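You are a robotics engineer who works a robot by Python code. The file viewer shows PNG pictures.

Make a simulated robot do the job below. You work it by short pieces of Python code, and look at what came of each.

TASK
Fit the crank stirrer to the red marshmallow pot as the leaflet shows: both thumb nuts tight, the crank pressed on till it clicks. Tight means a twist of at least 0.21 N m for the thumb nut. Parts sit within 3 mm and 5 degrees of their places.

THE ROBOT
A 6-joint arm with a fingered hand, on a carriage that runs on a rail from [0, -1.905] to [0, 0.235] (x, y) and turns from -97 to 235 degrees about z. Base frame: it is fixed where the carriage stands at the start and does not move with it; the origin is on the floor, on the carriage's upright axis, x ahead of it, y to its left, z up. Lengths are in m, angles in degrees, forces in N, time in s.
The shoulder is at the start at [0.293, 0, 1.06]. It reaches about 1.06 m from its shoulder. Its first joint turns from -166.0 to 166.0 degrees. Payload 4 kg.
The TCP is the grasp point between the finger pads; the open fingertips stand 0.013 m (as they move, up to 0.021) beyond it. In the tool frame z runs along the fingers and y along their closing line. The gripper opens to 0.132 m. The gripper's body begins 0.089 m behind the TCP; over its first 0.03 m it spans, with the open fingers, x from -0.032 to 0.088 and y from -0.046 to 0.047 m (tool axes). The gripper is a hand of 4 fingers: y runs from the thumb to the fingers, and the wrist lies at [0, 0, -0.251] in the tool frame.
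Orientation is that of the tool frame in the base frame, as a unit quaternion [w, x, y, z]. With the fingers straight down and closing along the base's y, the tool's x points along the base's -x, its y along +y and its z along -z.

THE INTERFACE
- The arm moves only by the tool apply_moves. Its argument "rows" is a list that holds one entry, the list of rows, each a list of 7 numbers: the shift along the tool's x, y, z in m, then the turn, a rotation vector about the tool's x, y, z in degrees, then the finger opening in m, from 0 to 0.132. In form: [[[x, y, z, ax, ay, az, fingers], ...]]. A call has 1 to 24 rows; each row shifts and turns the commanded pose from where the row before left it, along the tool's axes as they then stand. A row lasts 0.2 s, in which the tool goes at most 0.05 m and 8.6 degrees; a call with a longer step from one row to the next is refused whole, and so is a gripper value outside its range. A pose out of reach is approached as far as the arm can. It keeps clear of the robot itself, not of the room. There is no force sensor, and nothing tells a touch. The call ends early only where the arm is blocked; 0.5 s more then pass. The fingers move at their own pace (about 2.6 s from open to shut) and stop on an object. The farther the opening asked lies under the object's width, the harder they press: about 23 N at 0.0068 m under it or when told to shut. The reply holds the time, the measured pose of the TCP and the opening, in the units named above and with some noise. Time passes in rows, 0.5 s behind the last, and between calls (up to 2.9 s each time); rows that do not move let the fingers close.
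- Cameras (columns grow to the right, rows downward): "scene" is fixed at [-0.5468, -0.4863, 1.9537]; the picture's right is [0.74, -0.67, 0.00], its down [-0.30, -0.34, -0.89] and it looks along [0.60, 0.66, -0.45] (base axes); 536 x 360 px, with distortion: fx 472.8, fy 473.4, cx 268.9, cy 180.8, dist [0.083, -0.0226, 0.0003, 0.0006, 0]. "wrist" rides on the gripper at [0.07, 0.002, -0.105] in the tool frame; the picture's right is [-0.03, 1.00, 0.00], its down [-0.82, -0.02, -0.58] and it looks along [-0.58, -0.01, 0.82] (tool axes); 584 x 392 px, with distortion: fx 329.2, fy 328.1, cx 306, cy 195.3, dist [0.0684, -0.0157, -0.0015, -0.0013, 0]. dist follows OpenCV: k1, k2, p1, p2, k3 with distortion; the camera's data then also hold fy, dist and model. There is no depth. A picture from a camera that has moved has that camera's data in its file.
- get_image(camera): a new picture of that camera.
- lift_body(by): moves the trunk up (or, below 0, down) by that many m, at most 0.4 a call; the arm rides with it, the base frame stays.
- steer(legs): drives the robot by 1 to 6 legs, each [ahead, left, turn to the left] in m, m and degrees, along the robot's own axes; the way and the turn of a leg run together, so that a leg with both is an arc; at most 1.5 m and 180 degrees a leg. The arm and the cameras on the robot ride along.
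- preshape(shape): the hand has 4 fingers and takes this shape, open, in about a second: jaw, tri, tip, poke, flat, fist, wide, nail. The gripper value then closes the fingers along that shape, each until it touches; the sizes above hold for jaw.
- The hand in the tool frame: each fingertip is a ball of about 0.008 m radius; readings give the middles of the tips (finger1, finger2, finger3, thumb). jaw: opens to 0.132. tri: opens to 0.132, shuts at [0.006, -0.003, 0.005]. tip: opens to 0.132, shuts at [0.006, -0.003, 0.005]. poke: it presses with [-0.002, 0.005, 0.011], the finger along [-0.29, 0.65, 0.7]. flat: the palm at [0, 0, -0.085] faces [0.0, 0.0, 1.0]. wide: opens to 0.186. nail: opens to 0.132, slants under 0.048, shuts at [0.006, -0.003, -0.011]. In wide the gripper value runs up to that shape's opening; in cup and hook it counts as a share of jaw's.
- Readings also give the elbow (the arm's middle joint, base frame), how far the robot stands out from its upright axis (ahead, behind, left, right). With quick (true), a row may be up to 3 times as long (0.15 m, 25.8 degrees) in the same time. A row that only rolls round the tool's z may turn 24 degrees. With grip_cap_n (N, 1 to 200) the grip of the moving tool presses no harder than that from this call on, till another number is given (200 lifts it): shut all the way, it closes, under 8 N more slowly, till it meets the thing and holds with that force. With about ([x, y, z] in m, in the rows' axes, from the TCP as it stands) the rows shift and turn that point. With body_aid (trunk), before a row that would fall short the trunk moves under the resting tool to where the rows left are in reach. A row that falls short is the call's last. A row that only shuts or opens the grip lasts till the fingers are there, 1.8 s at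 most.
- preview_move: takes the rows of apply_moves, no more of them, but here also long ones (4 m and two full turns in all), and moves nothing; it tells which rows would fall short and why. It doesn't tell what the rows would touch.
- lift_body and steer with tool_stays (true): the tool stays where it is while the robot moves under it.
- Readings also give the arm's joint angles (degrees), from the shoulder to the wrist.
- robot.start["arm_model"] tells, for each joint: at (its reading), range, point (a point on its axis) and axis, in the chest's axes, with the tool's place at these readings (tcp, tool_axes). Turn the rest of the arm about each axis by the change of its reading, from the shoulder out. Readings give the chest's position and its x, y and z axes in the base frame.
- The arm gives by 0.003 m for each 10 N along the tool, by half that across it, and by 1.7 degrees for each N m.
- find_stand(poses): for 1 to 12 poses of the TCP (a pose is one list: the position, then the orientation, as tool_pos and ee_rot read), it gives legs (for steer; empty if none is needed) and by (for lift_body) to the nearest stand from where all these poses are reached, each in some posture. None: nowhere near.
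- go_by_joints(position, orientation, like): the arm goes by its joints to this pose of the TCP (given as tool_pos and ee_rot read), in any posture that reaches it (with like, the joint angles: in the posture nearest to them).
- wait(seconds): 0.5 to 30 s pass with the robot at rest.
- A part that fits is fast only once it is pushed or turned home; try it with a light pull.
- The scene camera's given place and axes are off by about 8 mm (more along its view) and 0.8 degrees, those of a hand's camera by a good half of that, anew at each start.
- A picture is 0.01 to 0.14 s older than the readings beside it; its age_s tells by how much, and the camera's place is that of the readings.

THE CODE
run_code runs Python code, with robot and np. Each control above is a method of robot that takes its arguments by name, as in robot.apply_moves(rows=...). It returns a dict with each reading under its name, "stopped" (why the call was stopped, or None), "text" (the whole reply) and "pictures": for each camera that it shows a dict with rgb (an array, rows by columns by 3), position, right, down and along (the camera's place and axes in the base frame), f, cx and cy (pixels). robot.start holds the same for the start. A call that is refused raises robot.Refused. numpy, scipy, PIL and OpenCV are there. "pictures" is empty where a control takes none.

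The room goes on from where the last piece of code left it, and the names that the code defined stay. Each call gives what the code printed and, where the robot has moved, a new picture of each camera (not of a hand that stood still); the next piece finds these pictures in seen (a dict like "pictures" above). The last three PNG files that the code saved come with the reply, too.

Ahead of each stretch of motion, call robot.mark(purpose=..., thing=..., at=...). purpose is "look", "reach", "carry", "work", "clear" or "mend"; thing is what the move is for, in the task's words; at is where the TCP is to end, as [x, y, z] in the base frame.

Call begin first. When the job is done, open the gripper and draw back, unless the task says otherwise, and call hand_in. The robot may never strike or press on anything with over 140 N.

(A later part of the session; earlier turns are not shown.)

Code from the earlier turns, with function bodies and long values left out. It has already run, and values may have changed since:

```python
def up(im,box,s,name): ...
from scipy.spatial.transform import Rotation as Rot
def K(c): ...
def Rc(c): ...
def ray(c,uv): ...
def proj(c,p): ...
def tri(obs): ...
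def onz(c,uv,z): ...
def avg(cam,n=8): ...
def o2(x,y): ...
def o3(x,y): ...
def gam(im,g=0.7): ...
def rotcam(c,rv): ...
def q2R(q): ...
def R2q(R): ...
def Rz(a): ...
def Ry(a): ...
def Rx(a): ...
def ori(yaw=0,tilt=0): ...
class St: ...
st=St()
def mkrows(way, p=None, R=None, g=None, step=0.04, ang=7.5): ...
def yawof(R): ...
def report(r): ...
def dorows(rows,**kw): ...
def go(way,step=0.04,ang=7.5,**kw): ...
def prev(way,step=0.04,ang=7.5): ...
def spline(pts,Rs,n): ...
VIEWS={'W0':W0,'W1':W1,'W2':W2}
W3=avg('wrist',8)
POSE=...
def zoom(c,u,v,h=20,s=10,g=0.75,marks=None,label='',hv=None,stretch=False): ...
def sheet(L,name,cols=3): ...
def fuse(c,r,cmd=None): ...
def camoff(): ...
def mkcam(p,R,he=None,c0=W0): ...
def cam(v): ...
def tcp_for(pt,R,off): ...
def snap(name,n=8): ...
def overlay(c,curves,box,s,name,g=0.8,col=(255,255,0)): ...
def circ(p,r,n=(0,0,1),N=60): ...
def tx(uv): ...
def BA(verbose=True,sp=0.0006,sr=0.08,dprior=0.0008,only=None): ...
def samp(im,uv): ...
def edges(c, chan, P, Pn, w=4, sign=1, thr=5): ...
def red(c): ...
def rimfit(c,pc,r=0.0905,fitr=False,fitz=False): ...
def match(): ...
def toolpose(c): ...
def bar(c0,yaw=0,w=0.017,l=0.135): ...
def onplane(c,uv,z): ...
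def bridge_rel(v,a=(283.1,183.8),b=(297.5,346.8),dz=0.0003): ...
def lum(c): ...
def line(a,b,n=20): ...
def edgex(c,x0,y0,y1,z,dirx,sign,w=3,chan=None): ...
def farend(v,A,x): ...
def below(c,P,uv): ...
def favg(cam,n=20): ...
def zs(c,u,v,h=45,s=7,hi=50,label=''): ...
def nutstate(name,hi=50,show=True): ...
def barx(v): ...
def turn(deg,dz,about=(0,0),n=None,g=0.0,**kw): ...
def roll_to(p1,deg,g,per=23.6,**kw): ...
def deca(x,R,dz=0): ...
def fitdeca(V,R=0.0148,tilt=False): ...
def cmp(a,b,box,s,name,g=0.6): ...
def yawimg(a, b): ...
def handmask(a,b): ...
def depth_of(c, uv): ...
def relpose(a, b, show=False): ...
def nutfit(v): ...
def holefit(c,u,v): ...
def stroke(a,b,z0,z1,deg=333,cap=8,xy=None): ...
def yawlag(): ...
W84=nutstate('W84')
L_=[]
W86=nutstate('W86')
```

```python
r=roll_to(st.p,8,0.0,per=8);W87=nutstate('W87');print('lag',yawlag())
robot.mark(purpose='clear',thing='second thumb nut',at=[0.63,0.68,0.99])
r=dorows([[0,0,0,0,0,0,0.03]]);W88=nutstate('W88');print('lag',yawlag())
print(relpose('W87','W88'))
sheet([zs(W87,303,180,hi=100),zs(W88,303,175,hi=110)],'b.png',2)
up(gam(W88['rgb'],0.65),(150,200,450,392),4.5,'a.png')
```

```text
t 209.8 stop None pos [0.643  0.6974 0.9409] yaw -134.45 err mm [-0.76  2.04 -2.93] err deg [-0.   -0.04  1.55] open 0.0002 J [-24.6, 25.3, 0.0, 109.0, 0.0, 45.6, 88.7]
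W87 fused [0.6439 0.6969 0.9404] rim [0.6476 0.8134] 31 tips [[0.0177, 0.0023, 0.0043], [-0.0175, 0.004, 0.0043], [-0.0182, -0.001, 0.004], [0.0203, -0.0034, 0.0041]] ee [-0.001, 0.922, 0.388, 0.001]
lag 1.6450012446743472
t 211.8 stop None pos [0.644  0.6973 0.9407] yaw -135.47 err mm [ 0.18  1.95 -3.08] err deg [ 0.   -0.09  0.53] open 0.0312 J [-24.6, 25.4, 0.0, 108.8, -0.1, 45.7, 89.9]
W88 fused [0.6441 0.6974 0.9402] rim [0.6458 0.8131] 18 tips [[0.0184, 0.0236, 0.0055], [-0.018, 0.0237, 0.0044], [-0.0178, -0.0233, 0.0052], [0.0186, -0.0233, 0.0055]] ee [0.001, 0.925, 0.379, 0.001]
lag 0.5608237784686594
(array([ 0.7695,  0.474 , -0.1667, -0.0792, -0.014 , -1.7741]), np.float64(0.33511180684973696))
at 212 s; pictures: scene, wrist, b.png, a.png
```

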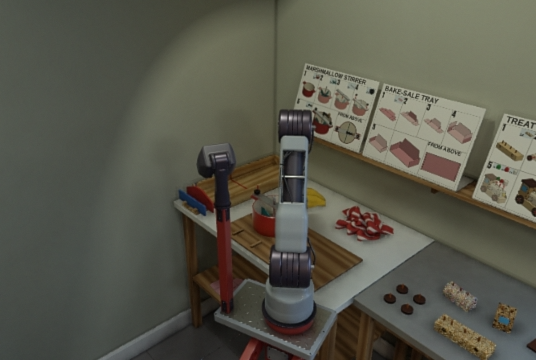

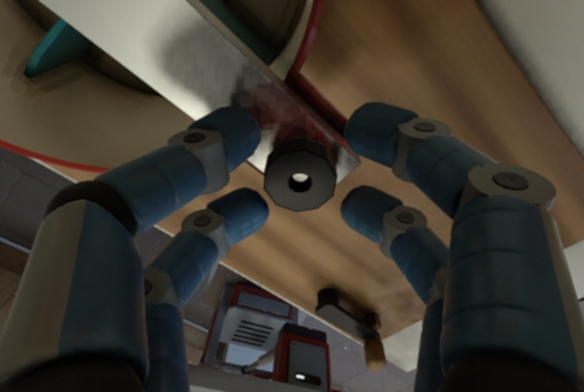

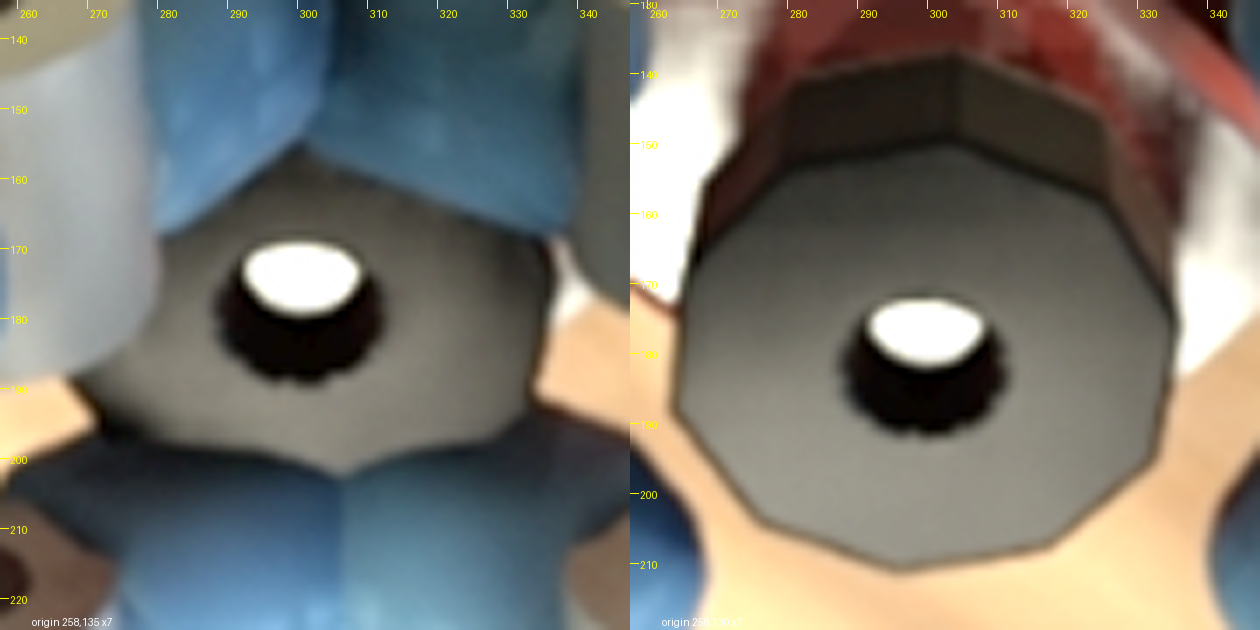

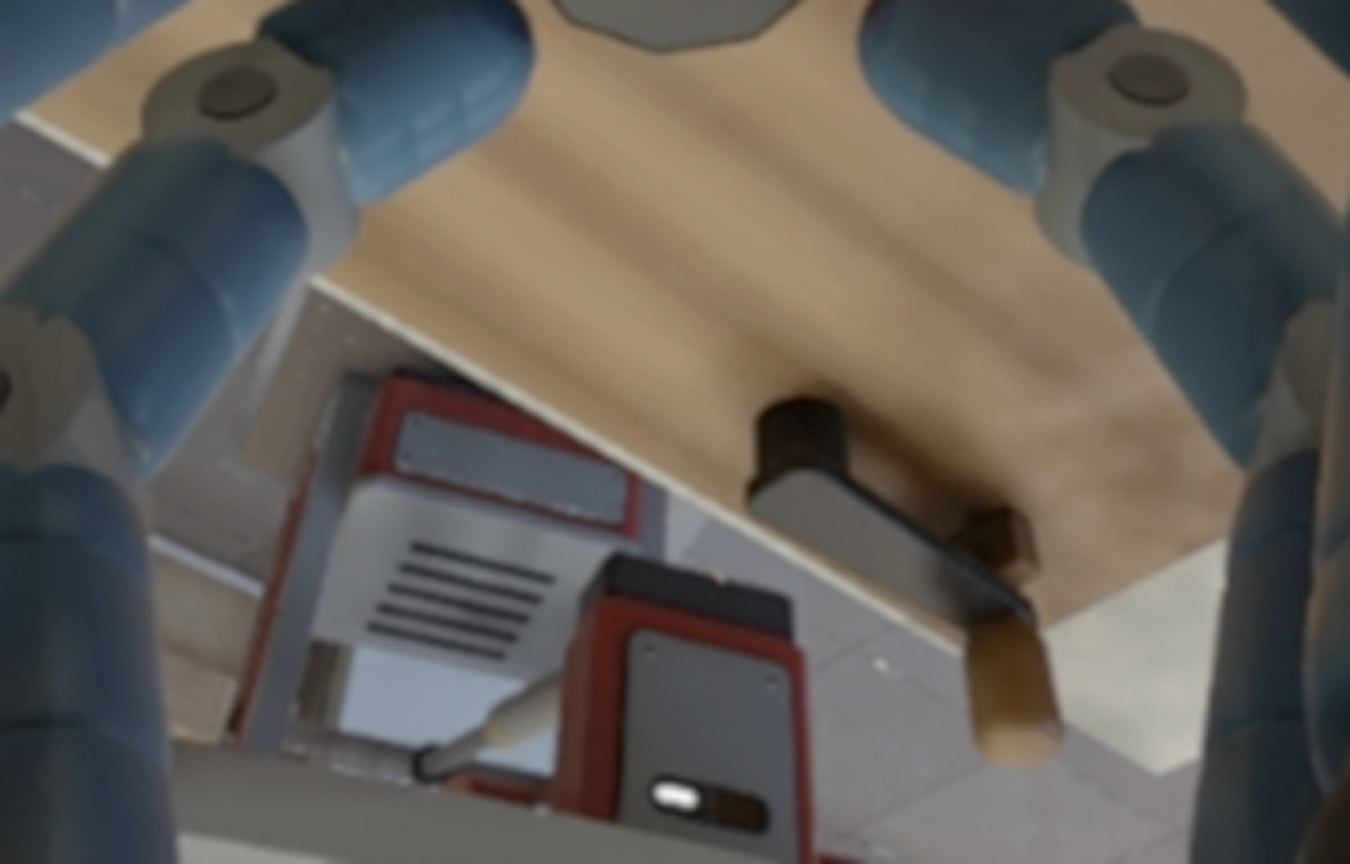

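```python
def o4(x,y): return (150+(x+.5)/4.5-.5,200+(y+.5)/4.5-.5)
c=cam('W88')
print('knob top',tri([(c,o4(1017,742)),(cam('W0'),(355.6,272.3))]))
print('arm corner',tri([(c,o4(800,470)),(cam('W0'),o3(482,272))]))
print('hub foot',onz(c,o4(803,398),0.8105))
q=R2q(ori(-90))
print(robot.find_stand(poses=[[0.49,0.505,0.84]+q,[0.49,0.505,0.93]+q,[0.645,0.797,0.99]+q,[0.645,0.797,0.95]+q])['text'])
prev([([0.60,0.66,0.99],ori(-120),0.04),([0.49,0.505,0.95],ori(-90),0.04),([0.49,0.505,0.84],ori(-90),0.04)])
sheet([zoom(W3,42,22,h=45,s=7,g=0.55,label='W3'),zoom(VIEWS['W84'],65,240,h=60,s=5.3,g=0.55,label='W84')],'a.png',2)
```

```text
knob top (array([0.4899, 0.45  , 0.8626]), [array([0.7, 0.4]), array([ 0.3, -0.3])])
arm corner (array([0.4999, 0.5322, 0.8345]), [array([-0.5, -0.2]), array([-0.2,  0.2])])
hub foot [0.4979 0.5268 0.8105]
legs: []
by: 0.1
11 would fall short: row 9, 10, 11 (row 9: joint 3 at its end (1 is at the shoulder); short by 0.038 m and 0.0 degrees; the last pose is in reach with the trunk moved by 0.1 m; with body_aid the robot looks for a place from which the rows are in reach)
fingertips at the last pose, as now bent (base frame): [[0.516, 0.525, 0.831], [0.515, 0.489, 0.831], [0.469, 0.488, 0.831], [0.469, 0.524, 0.831]]
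at 212 s; pictures: scene, wrist, a.png
```

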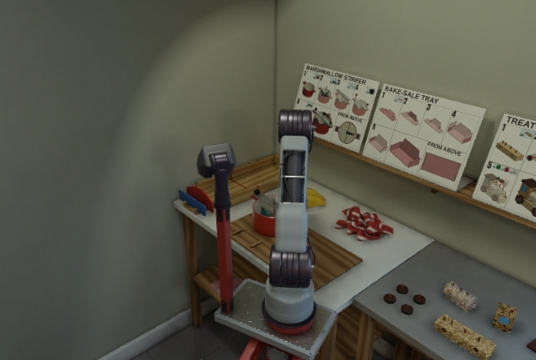

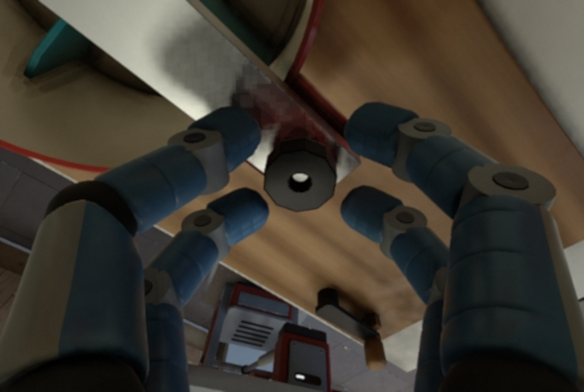

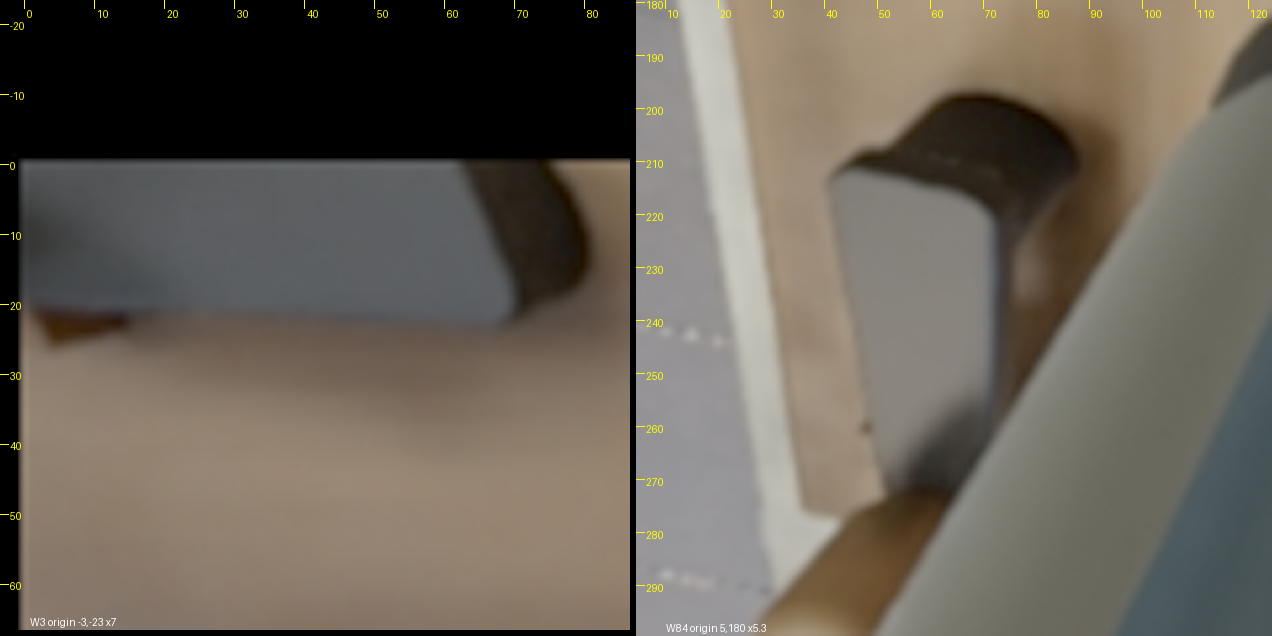

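```python
r=go([(st.p+[0,0,0.022],None,0.04,0.011)])
rr=robot.lift_body(by=0.1);print(rr['text'])
st.r=rr;c=avg('wrist',6);st.p,st.R=fuse(c,rr);print(st.p,yawof(st.R))
W89=snap('W89')
up(gam(W89['rgb'],0.7),(0,0,584,392),2.5,'a.png')
prev([([0.49,0.505,0.93],ori(-90),0.04),([0.49,0.505,0.836],ori(-90),0.04)])
```

```text
t 212.5 stop None pos [0.6437 0.699  0.962 ] yaw -135.54 err mm [-0.13  3.69 -3.79] err deg [-0.02 -0.01  0.46] open 0.0402 J [-24.6, 23.6, 0.0, 107.7, -0.1, 48.6, 89.8]
t: 214.3
tool_pos: [0.6445, 0.6984, 1.0623]
ee_rot: [0.001, 0.925, 0.379, 0.001]
opening: 0.0402
shape: jaw
fingertips: [[0.0175, 0.0277, 0.0044], [-0.0178, 0.027, 0.0044], [-0.0174, -0.0279, 0.0052], [0.0182, -0.0277, 0.0049]]
joint angles: [-22.6, 28.4, 0.0, 99.4, -0.1, 52.1, 87.8]
elbow: [0.4058, 0.4806, 1.5119]
trunk travel left (down, up): [-0.475, 0.153]
robot x, y, heading: [-0.0005, 0.2354, 20.1]
stands out: [0.853, 0.927, 0.301, 2.277]
chest position: [0.2313, 0.3213, 1.1592]
chest axes: [[0.9409, 0.3386, 0.0001], [-0.3386, 0.9409, 0.0], [-0.0001, 0.0, 1.0]]
[0.6444 0.6987 1.0623] -135.43878971902862
11 every row is in reach
fingertips at the last pose, as now bent (base frame): [[0.517, 0.523, 0.831], [0.517, 0.487, 0.831], [0.461, 0.487, 0.831], [0.461, 0.523, 0.831]]
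at 214 s; pictures: scene, wrist, a.png
```

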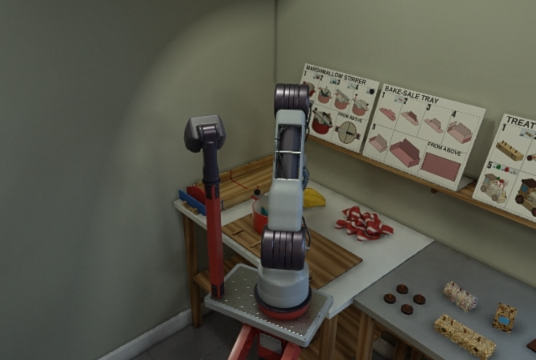

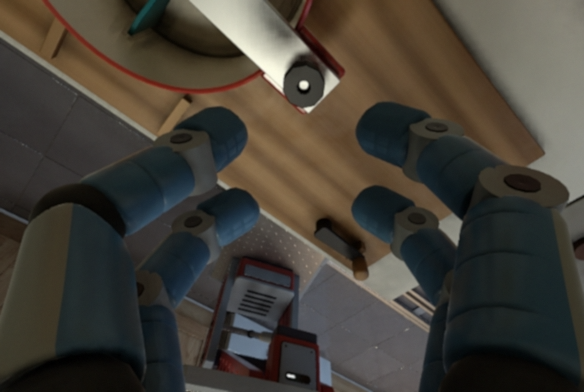

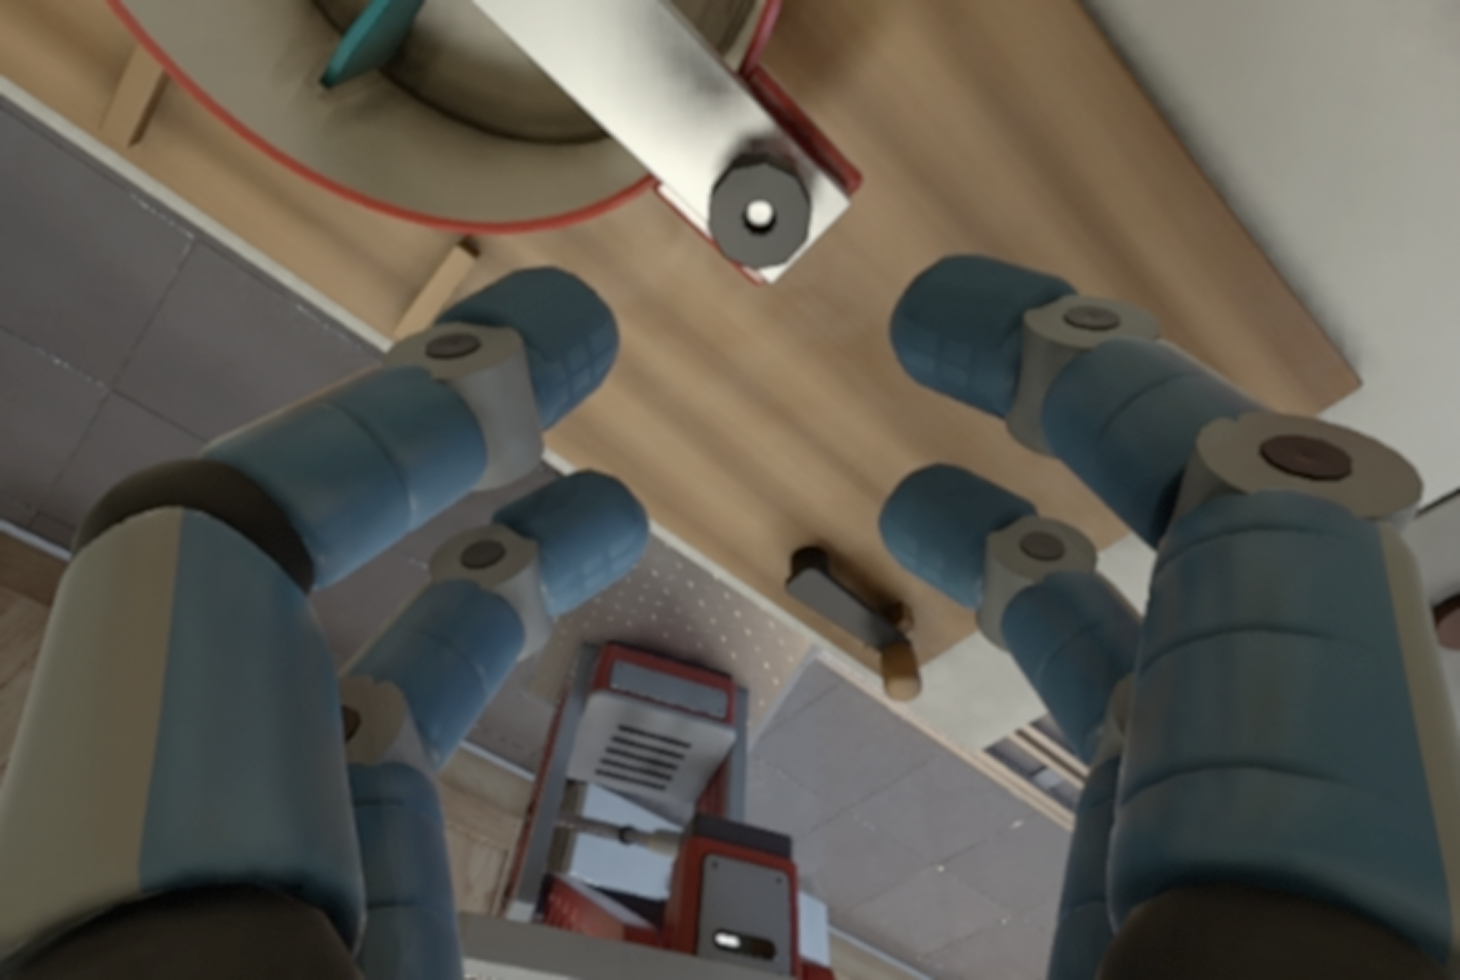

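```python
robot.mark(purpose='reach',thing='crank',at=[0.49,0.505,0.838])
p0=st.p.copy()
way=[(p,R,0.046,0.04) for p,R in spline([p0,[0.56,0.60,1.0],[0.50,0.525,0.93],[0.490,0.512,0.895]],[st.R,ori(-113),ori(-94),ori(-90)],10)]
r=go(way,ang=8.5)
W90=snap('W90',12)
up(gam(W90['rgb'],0.6),(0,0,584,392),2.5,'a.png')
sheet([zoom(W90,303,150,h=60,hv=100,s=6,g=0.5)],'b.png')
```

```text
t 216.7 stop None pos [0.4874 0.5116 0.8958] yaw -90.01 err mm [-2.58 -0.39  0.76] err deg [ 0.03  0.06 -0.01] open 0.0459 J [-16.7, 27.9, 0.0, 145.1, 0.5, 7.0, 35.9]
at 217 s; pictures: scene, wrist, a.png, b.png
```

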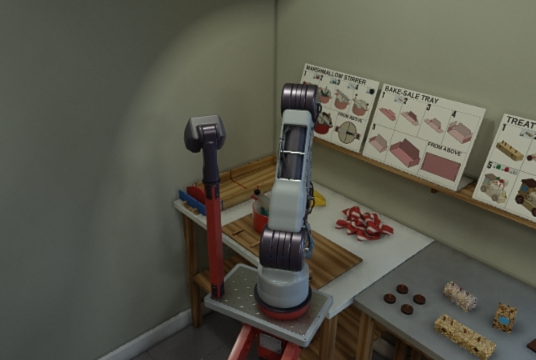

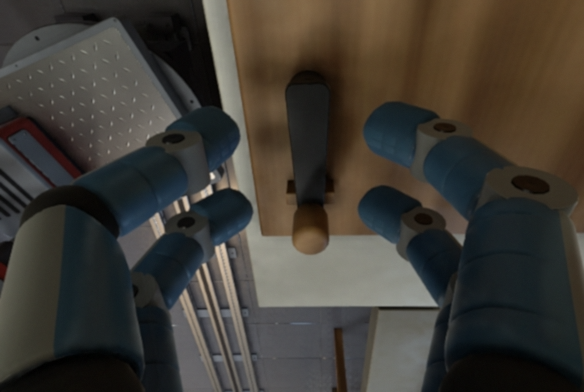

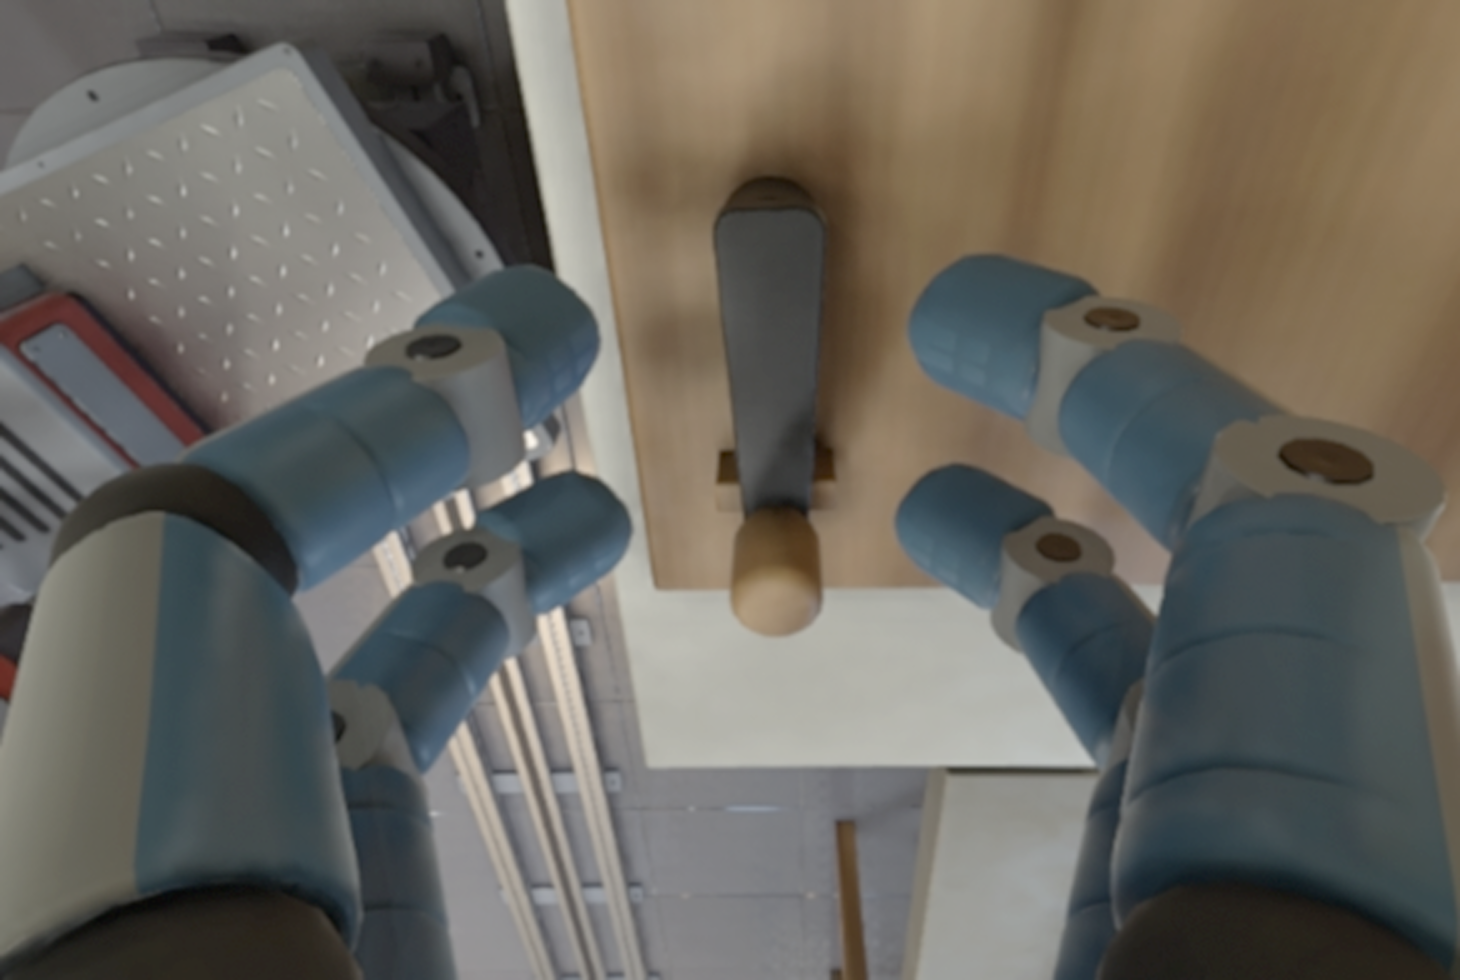

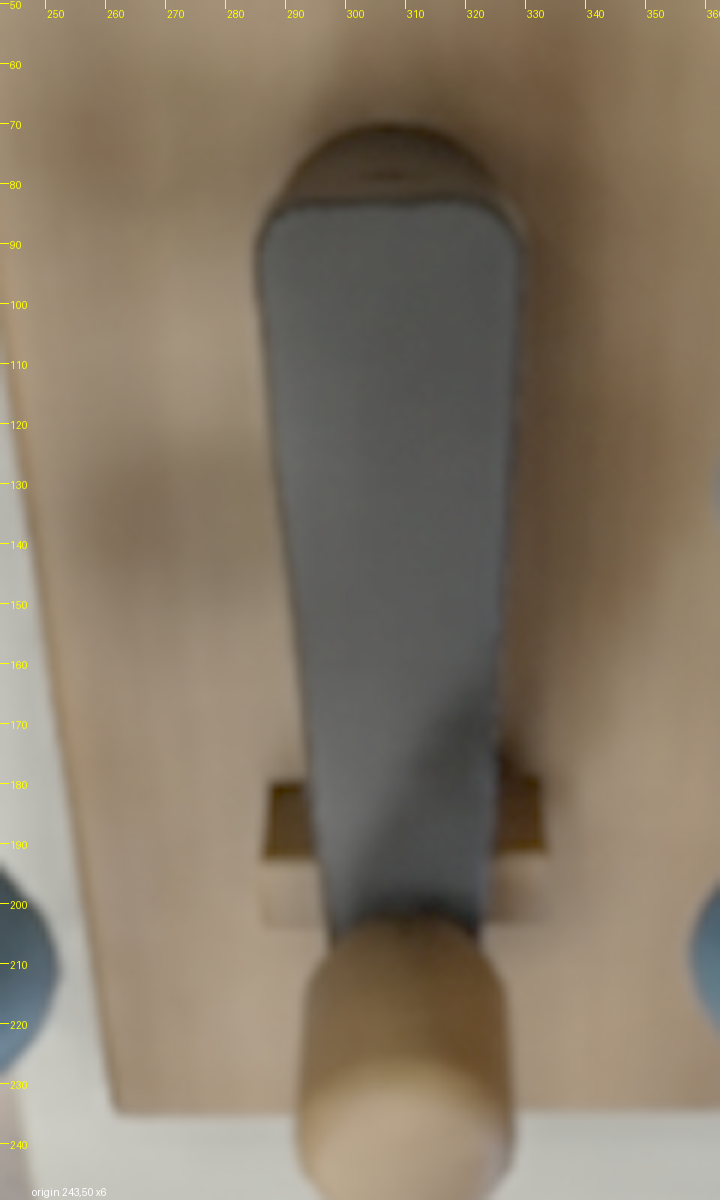

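```python
print(st.p, st.g, st.R)
c=cam('W90')
print({k:(v if not hasattr(v,'shape') or v.size<20 else v.shape) for k,v in c.items()})
from PIL import Image
Image.fromarray(np.clip(c['rgb'],0,255).astype(np.uint8)).resize((1168,784),Image.LANCZOS).save('w90.png')
```

```text
[0.49  0.512 0.895] 0.046 [[-0.  1. -0.]
 [ 1.  0.  0.]
 [-0.  0. -1.]]
{'position': array([0.4922, 0.5818, 1.0018]), 'right': array([ 0.9997, -0.024 , -0.0101]), 'down': array([-0.0136, -0.8129,  0.5822]), 'along': array([-0.0222, -0.5819, -0.813 ]), 'f': 329.2, 'cx': 306.0, 'cy': 195.3, 'fy': 328.1, 'dist': array([ 0.0684, -0.0157, -0.0015, -0.0013,  0.    ]), 'model': 'radial', 'age_s': 0.12, 'rgb': (392, 584, 3)}
at 217 s; pictures: w90.png
```

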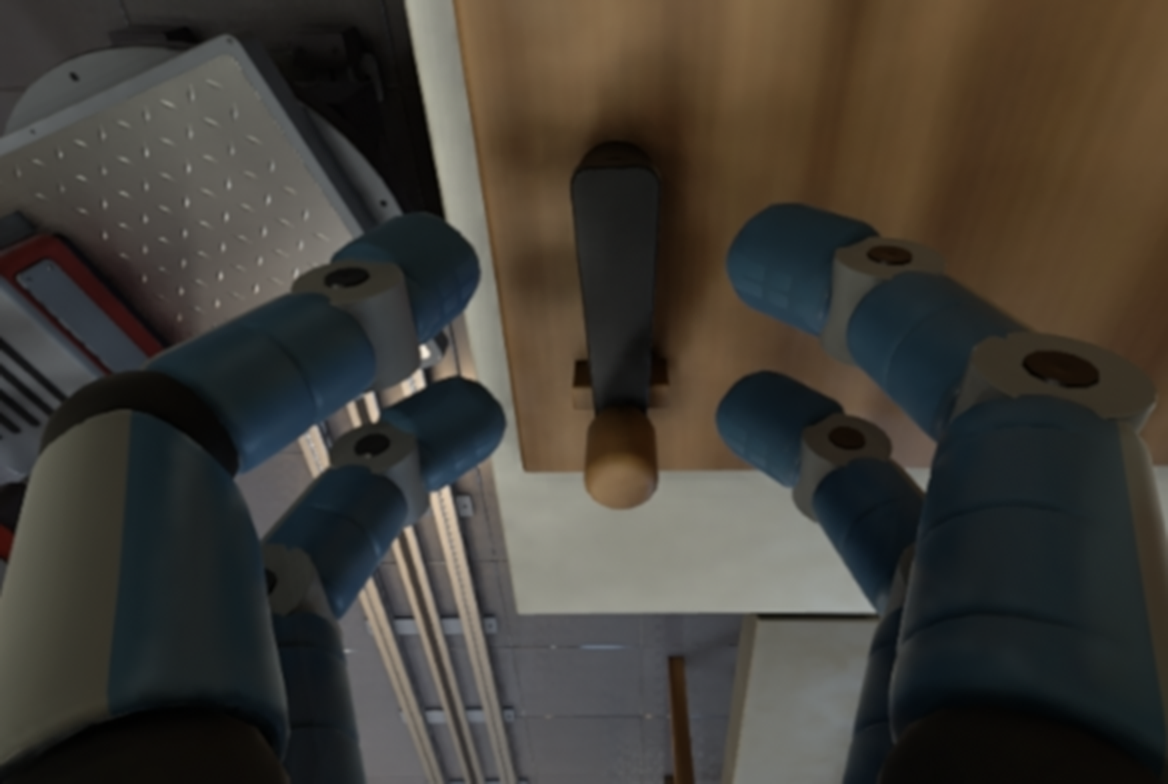

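```python
print(list(VIEWS.keys()))
c=cam('W90')
for z in (0.8345,):
    for uv in [(307.3,83.3),(285,93),(330,93),(296.8,200),(323,200),(310,202)]:
        print(uv,onz(c,uv,z).round(4))
print(onz(c,(307.5,70),0.810).round(4))
print(onz(c,(310,241),0.863).round(4))
L=[zs(c,308,100,h=45,s=8,hi=70),zs(c,310,205,h=55,s=7,hi=110)]
sheet(L,'a.png',2)
# other views that show the crank
L=[]
for k in VIEWS:
    try:
        cc=cam(k)
    except Exception as e:
        continue
    u=proj(cc,np.array([[0.49,0.49,0.83]]))[0]
    d=np.dot(np.array([0.49,0.49,0.83])-cc['position'],cc['along'])
    if 20<u[0]<560 and 20<u[1]<370 and d>0: print(k,u.round(1),round(d,3),cc['position'].round(3))
```

```text
['W0', 'W1', 'W2', 'W3', 'W4', 'W5', 'W6', 'W7', 'W8', 'W9', 'W10', 'W11', 'W12', 'W13', 'W14', 'W15', 'W16', 'W17', 'W18', 'W19', 'W20', 'W21', 'W22', 'W23', 'W24', 'W25', 'W26', 'W27', 'W28', 'W29', 'W30', 'W31', 'W32', 'W33', 'W34', 'W35', 'W36', 'W37', 'W38', 'W39', 'W40', 'W41', 'W42', 'W43', 'W44', 'W45', 'W46', 'W47', 'W48', 'W49', 'W50', 'W51', 'W52', 'W53', 'W54', 'W55', 'W56', 'W57', 'W58', 'W59', 'W60', 'W61', 'W62', 'W63', 'W64', 'W65', 'W66', 'W67', 'W68', 'W69', 'W70', 'W71', 'W72', 'W73', 'W74', 'W75', 'W76', 'W77', 'W78', 'W79', 'W80', 'W81', 'W82', 'W83', 'W84', 'W85', 'W86', 'W87', 'W88', 'W89', 'W90']
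(307.3, 83.3) [0.4899 0.5309 0.8345]
(285, 93) [0.4785 0.5263 0.8345]
(330, 93) [0.5013 0.5259 0.8345]
(296.8, 200) [0.4817 0.4585 0.8345]
(323, 200) [0.4983 0.4582 0.8345]
(310, 202) [0.49   0.4568 0.8345]
[0.4899 0.5307 0.81  ]
[0.4899 0.45   0.863 ]
W0 [374.3 259.1] 0.653 [0.004 0.371 1.288]
W1 [170.8 281.1] 0.695 [-0.122  0.587  1.288]
W10 [201.  128.7] 0.123 [0.595 0.822 1.048]
W11 [344.2 215.8] 0.119 [0.594 0.822 1.043]
W12 [371.9 232.4] 0.119 [0.595 0.822 1.042]
W84 [ 62.  244.9] 0.303 [0.623 0.765 1.047]
W85 [215.3 311.5] 0.358 [0.665 0.765 1.047]
W86 [312.2 322.5] 0.367 [0.69  0.752 1.046]
W87 [343.2 321.3] 0.365 [0.696 0.745 1.047]
W88 [347.4 321.1] 0.365 [0.697 0.744 1.046]
W89 [339.4 243.7] 0.465 [0.697 0.746 1.168]
W90 [309.  152.1] 0.193 [0.492 0.582 1.002]
at 217 s; pictures: a.png
```

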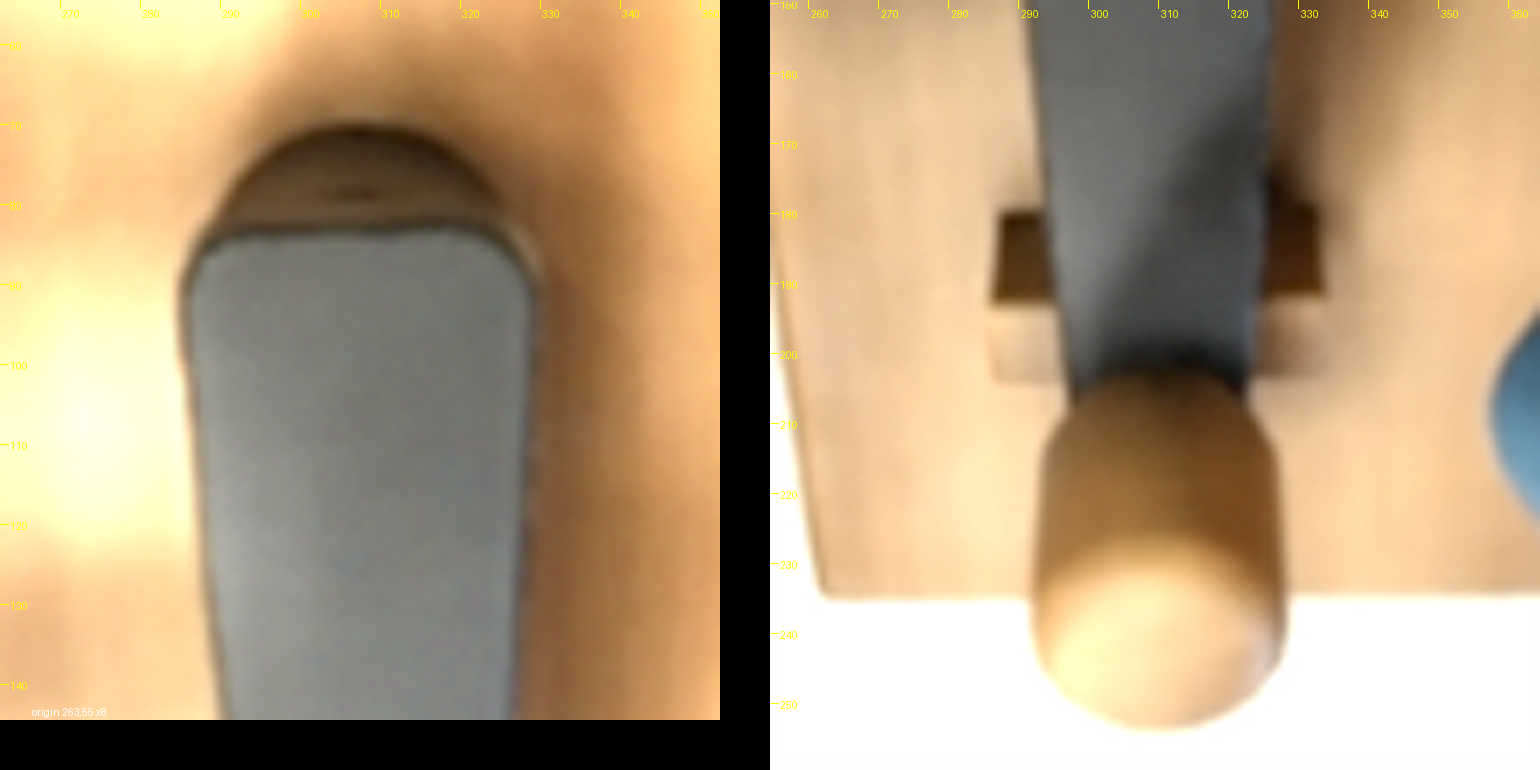

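```python
c=cam('W90')
cur=[circ(np.array([0.4899,0.5197,0.810]),0.011),circ(np.array([0.4899,0.5197,0.8345]),0.011)]
cc=dict(c);cc['rgb']=np.clip(c['rgb'].astype(np.float32)*255/70,0,255).astype(np.uint8)
L=[overlay(cc,cur,(270,55,345,130),8,None)]
for k,h in (('W88',50),('W89',45),('W84',60),('W0',40)):
    cc=cam(k);u=proj(cc,np.array([[0.49,0.49,0.83]]))[0]
    L.append(zs(cc,int(u[0]),int(u[1]),h=h,s=int(300/h),hi=130,label=k))
sheet(L,'a.png',3)
```

```text
at 217 s; pictures: a.png
```

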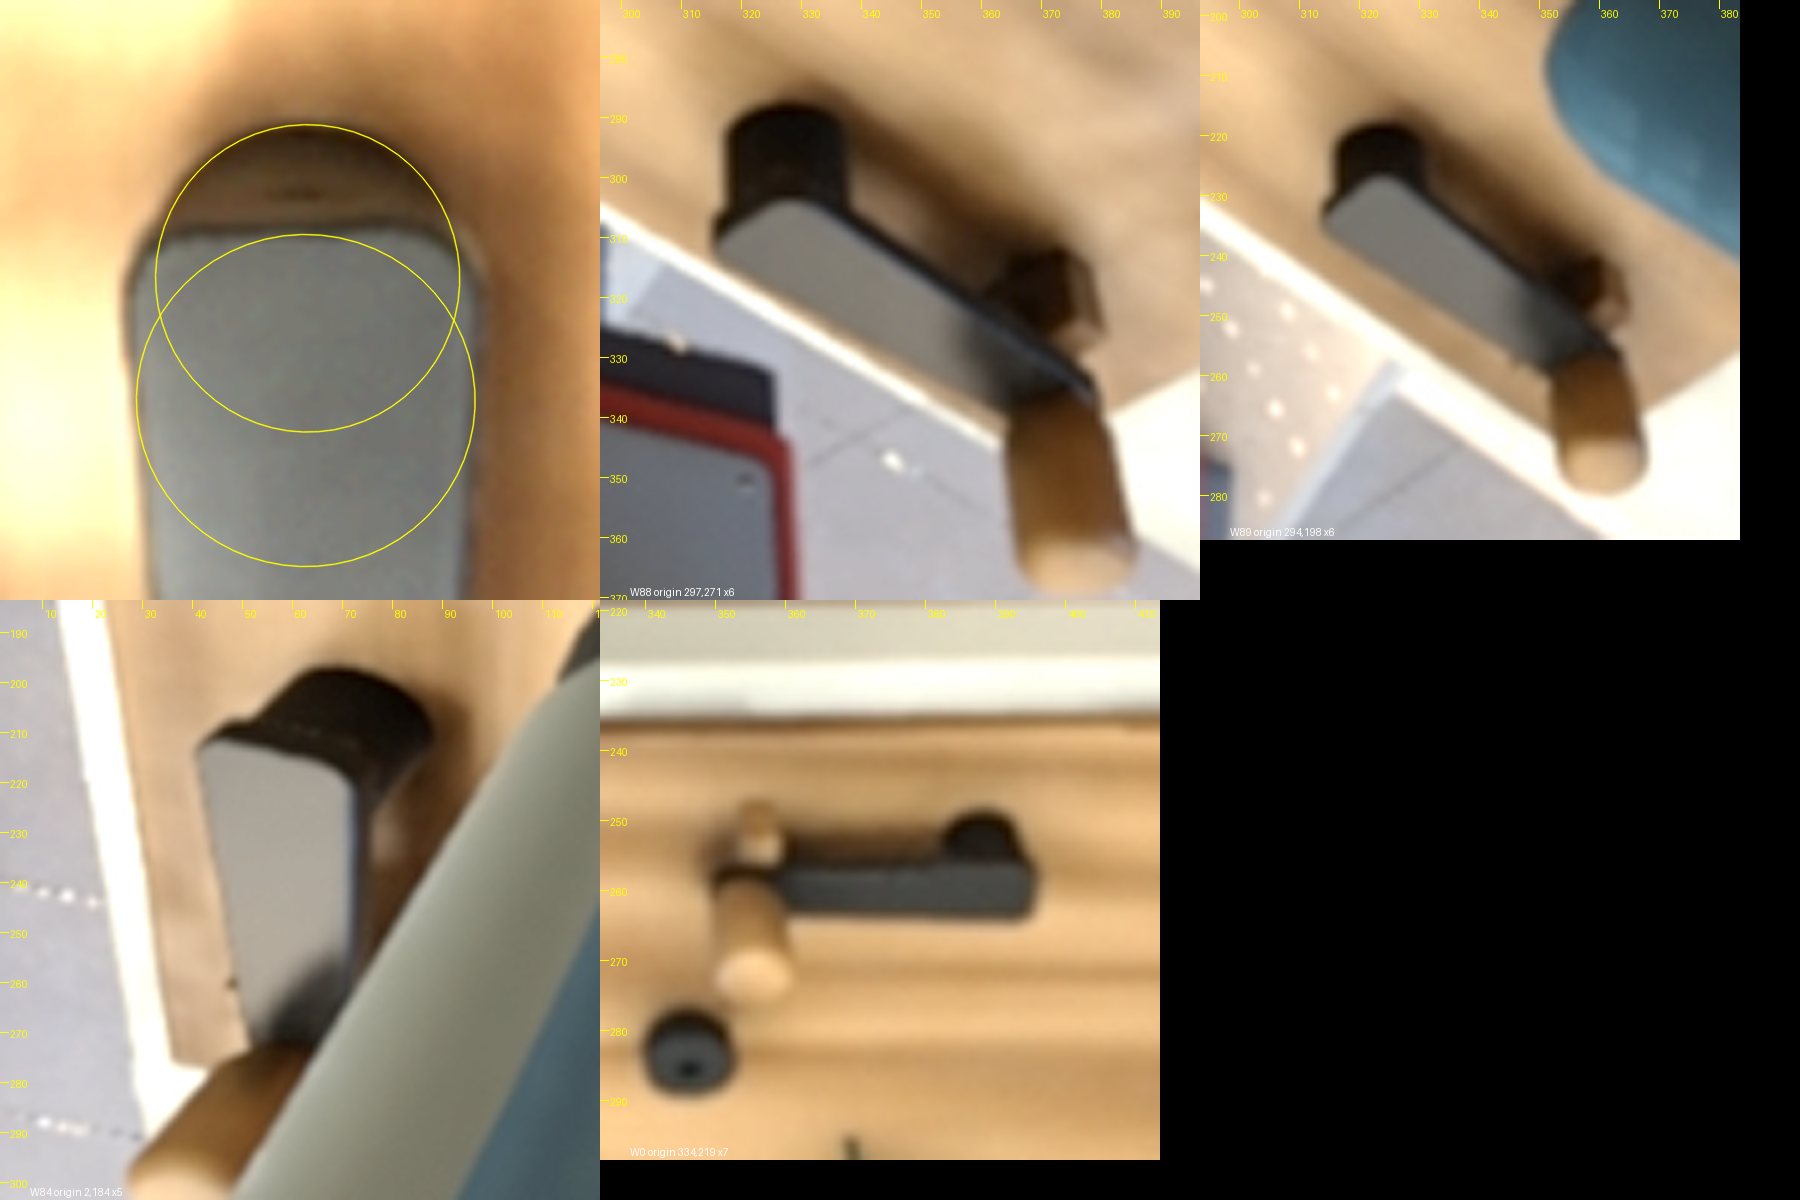

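```python
def T(obs):
    A=np.zeros((3,3));b=np.zeros(3);rs=[]
    for k,uv in obs:
        o,d=ray(cam(k),uv);d=d/np.linalg.norm(d);M=np.eye(3)-np.outer(d,d);A+=M;b+=M@o
    p=np.linalg.solve(A,b)
    return p.round(4),[(proj(cam(k),p[None])[0]-np.array(uv)).round(1) for k,uv in obs]
print(T([('W88',(328,303.8)),('W89',(324,226.7)),('W84',(69.5,218)),('W90',(327,85.7))]))
print(T([('W88',(316.3,310.3)),('W89',(314.5,233.5)),('W84',(42,213)),('W90',(287.7,86.3))]))
def crank_curves(hub,zt,th=0.006,zb=0.810,yaw=0):
    x,y=hub
    top=np.array([[x-0.0115,y+0.011,zt],[x+0.0115,y+0.011,zt],[x+0.008,y-0.078,zt],[x-0.008,y-0.078,zt],[x-0.0115,y+0.011,zt]])
    bot=top-np.array([0,0,th])
    return [top,bot,circ(np.array([x,y,zb]),0.0107)]
L=[]
for k,h in (('W88',50),('W89',45),('W84',60),('W90',100)):
    cc=cam(k);u=proj(cc,np.array([[0.49,0.49,0.83]]))[0].astype(int)
    cc['rgb']=np.clip(cc['rgb'].astype(np.float32)*255/130,0,255).astype(np.uint8)
    L.append(overlay(cc,crank_curves((0.4899,0.520),0.8345),(max(0,u[0]-h),u[1]-h,u[0]+h,u[1]+h),int(400/h),None))
sheet(L,'a.png',2)
```

```text
(array([0.4994, 0.5298, 0.8333]), [array([0.2, 0.3]), array([0.2, 0.2]), array([ 0.6, -0.1]), array([-0.7, -1.2])])
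(array([0.4801, 0.5288, 0.8317]), [array([-0.5,  1.1]), array([0.3, 0.8]), array([ 2.5, -1.8]), array([0.5, 0. ])])
at 217 s; pictures: a.png
```

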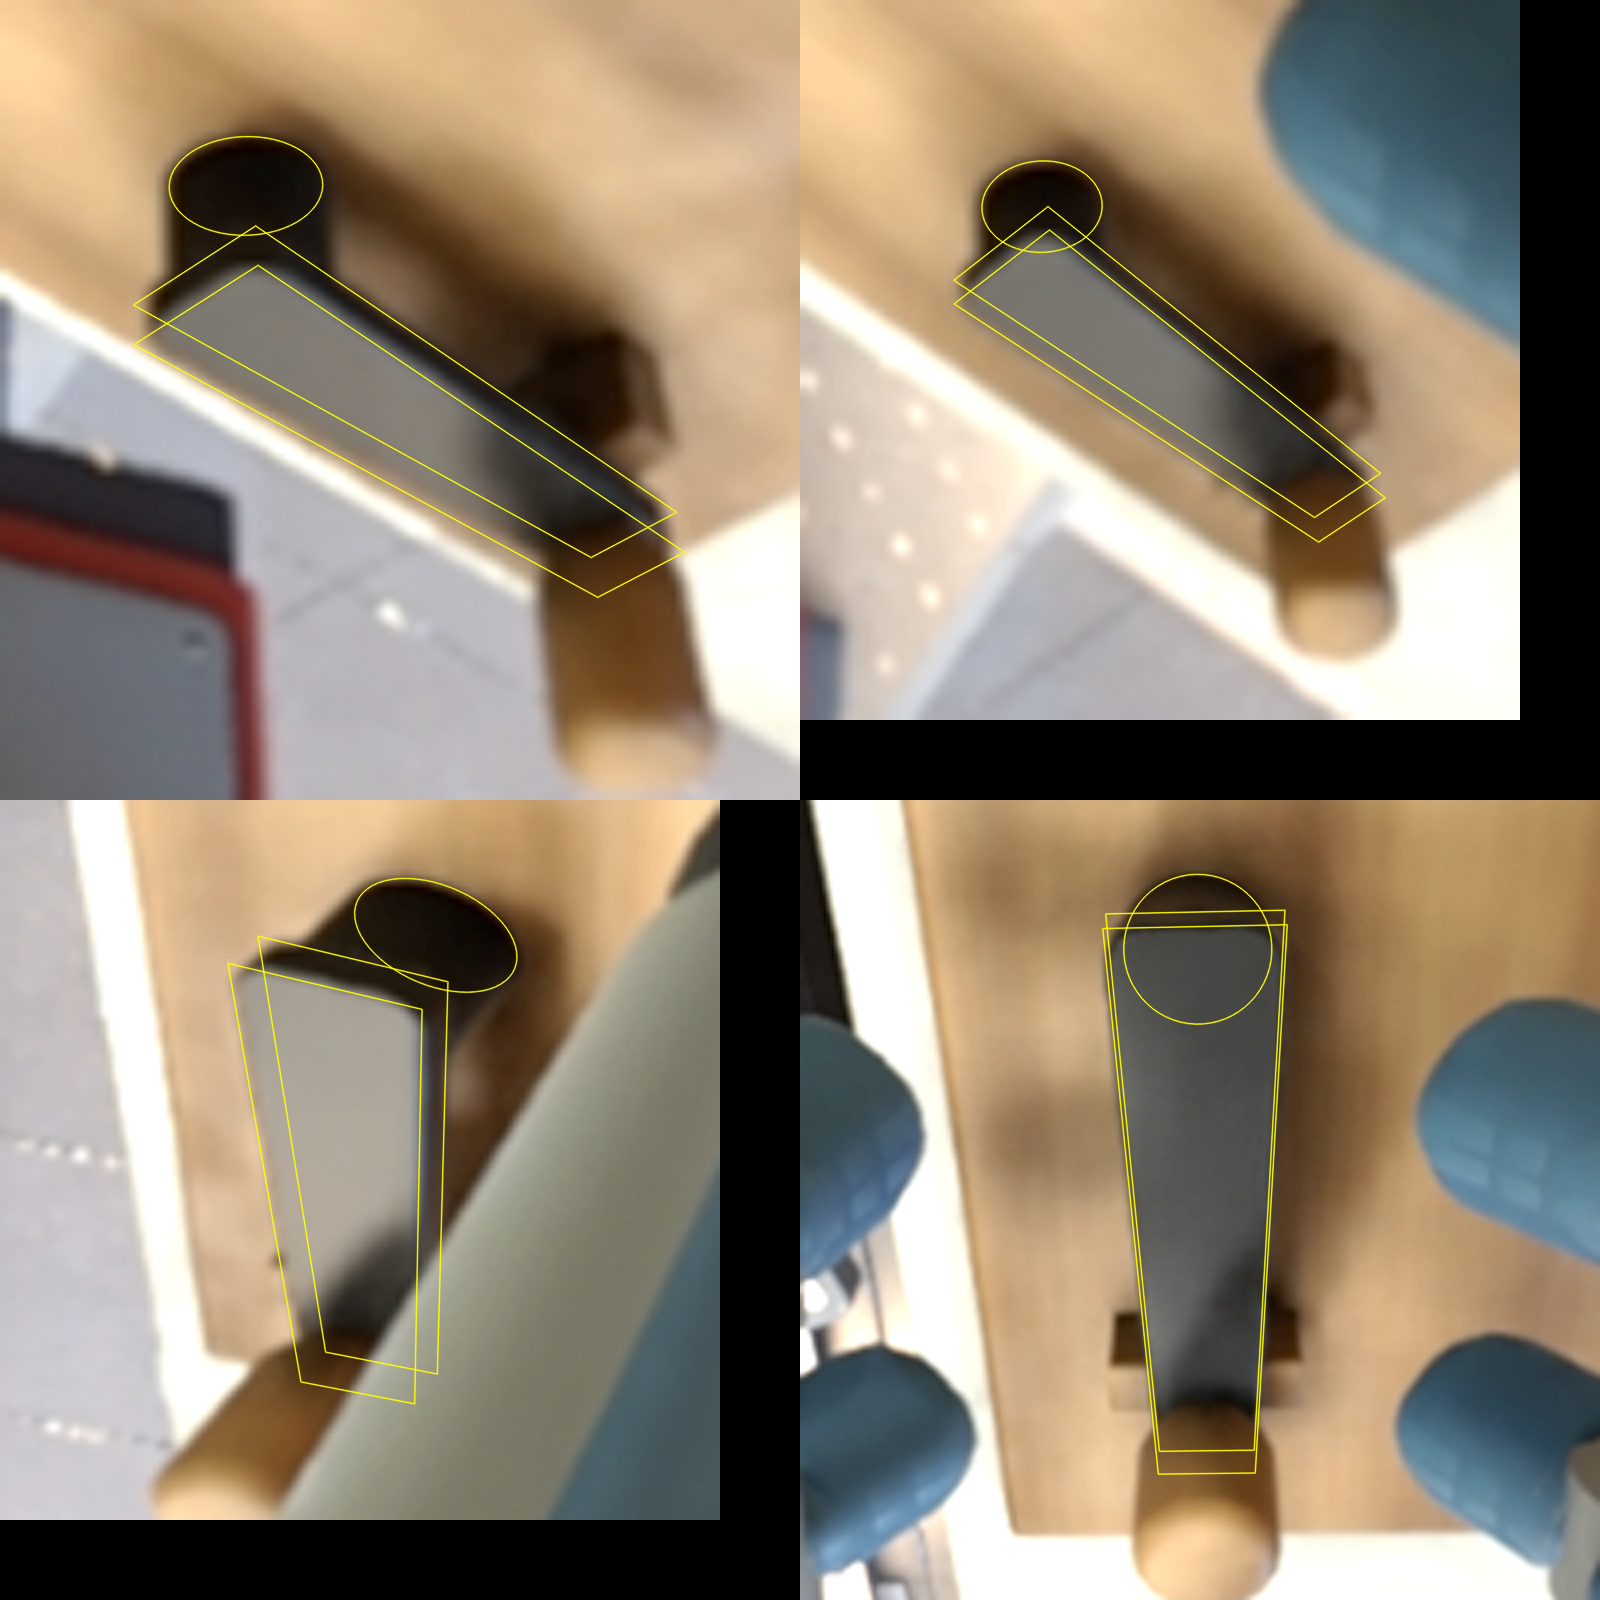

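```python
p90,R90=POSE['W90'];print(p90.round(4),Rot.from_matrix(R90@st.R.T).as_rotvec(degrees=True).round(2))
des=np.array([0.4899,0.5025,0.8385])
tgt=st.p+(des-p90)
print(tgt)
robot.mark(purpose='reach',thing='crank',at=[float(x) for x in des])
r=go([(np.r_[tgt[:2],0.865],None,0.040,0.02),(tgt+np.array([0,0,0.006]),None,0.040,0.012),(tgt,None,0.040,0.006)])
c=snap('W91');print(POSE['W91'][0].round(4))
c=cam('W91');cc=dict(c);cc['rgb']=np.clip(c['rgb'].astype(np.float32)*255/110,0,255).astype(np.uint8)
overlay(cc,crank_curves((0.4899,0.520),0.8335,th=0.005),(190,60,430,320),4,'a.png')
```

```text
[0.4881 0.511  0.8957] [0.02 0.11 0.08]
[0.4918 0.5035 0.8378]
t 218.1 stop None pos [0.4902 0.5037 0.8387] yaw -89.99 err mm [-1.51  0.23  0.87] err deg [-0.02  0.06  0.01] open 0.041 J [-15.4, 38.3, 0.0, 144.2, -0.7, -2.5, 35.8]
[0.4911 0.5032 0.8372]
at 218 s; pictures: scene, wrist, a.png
```

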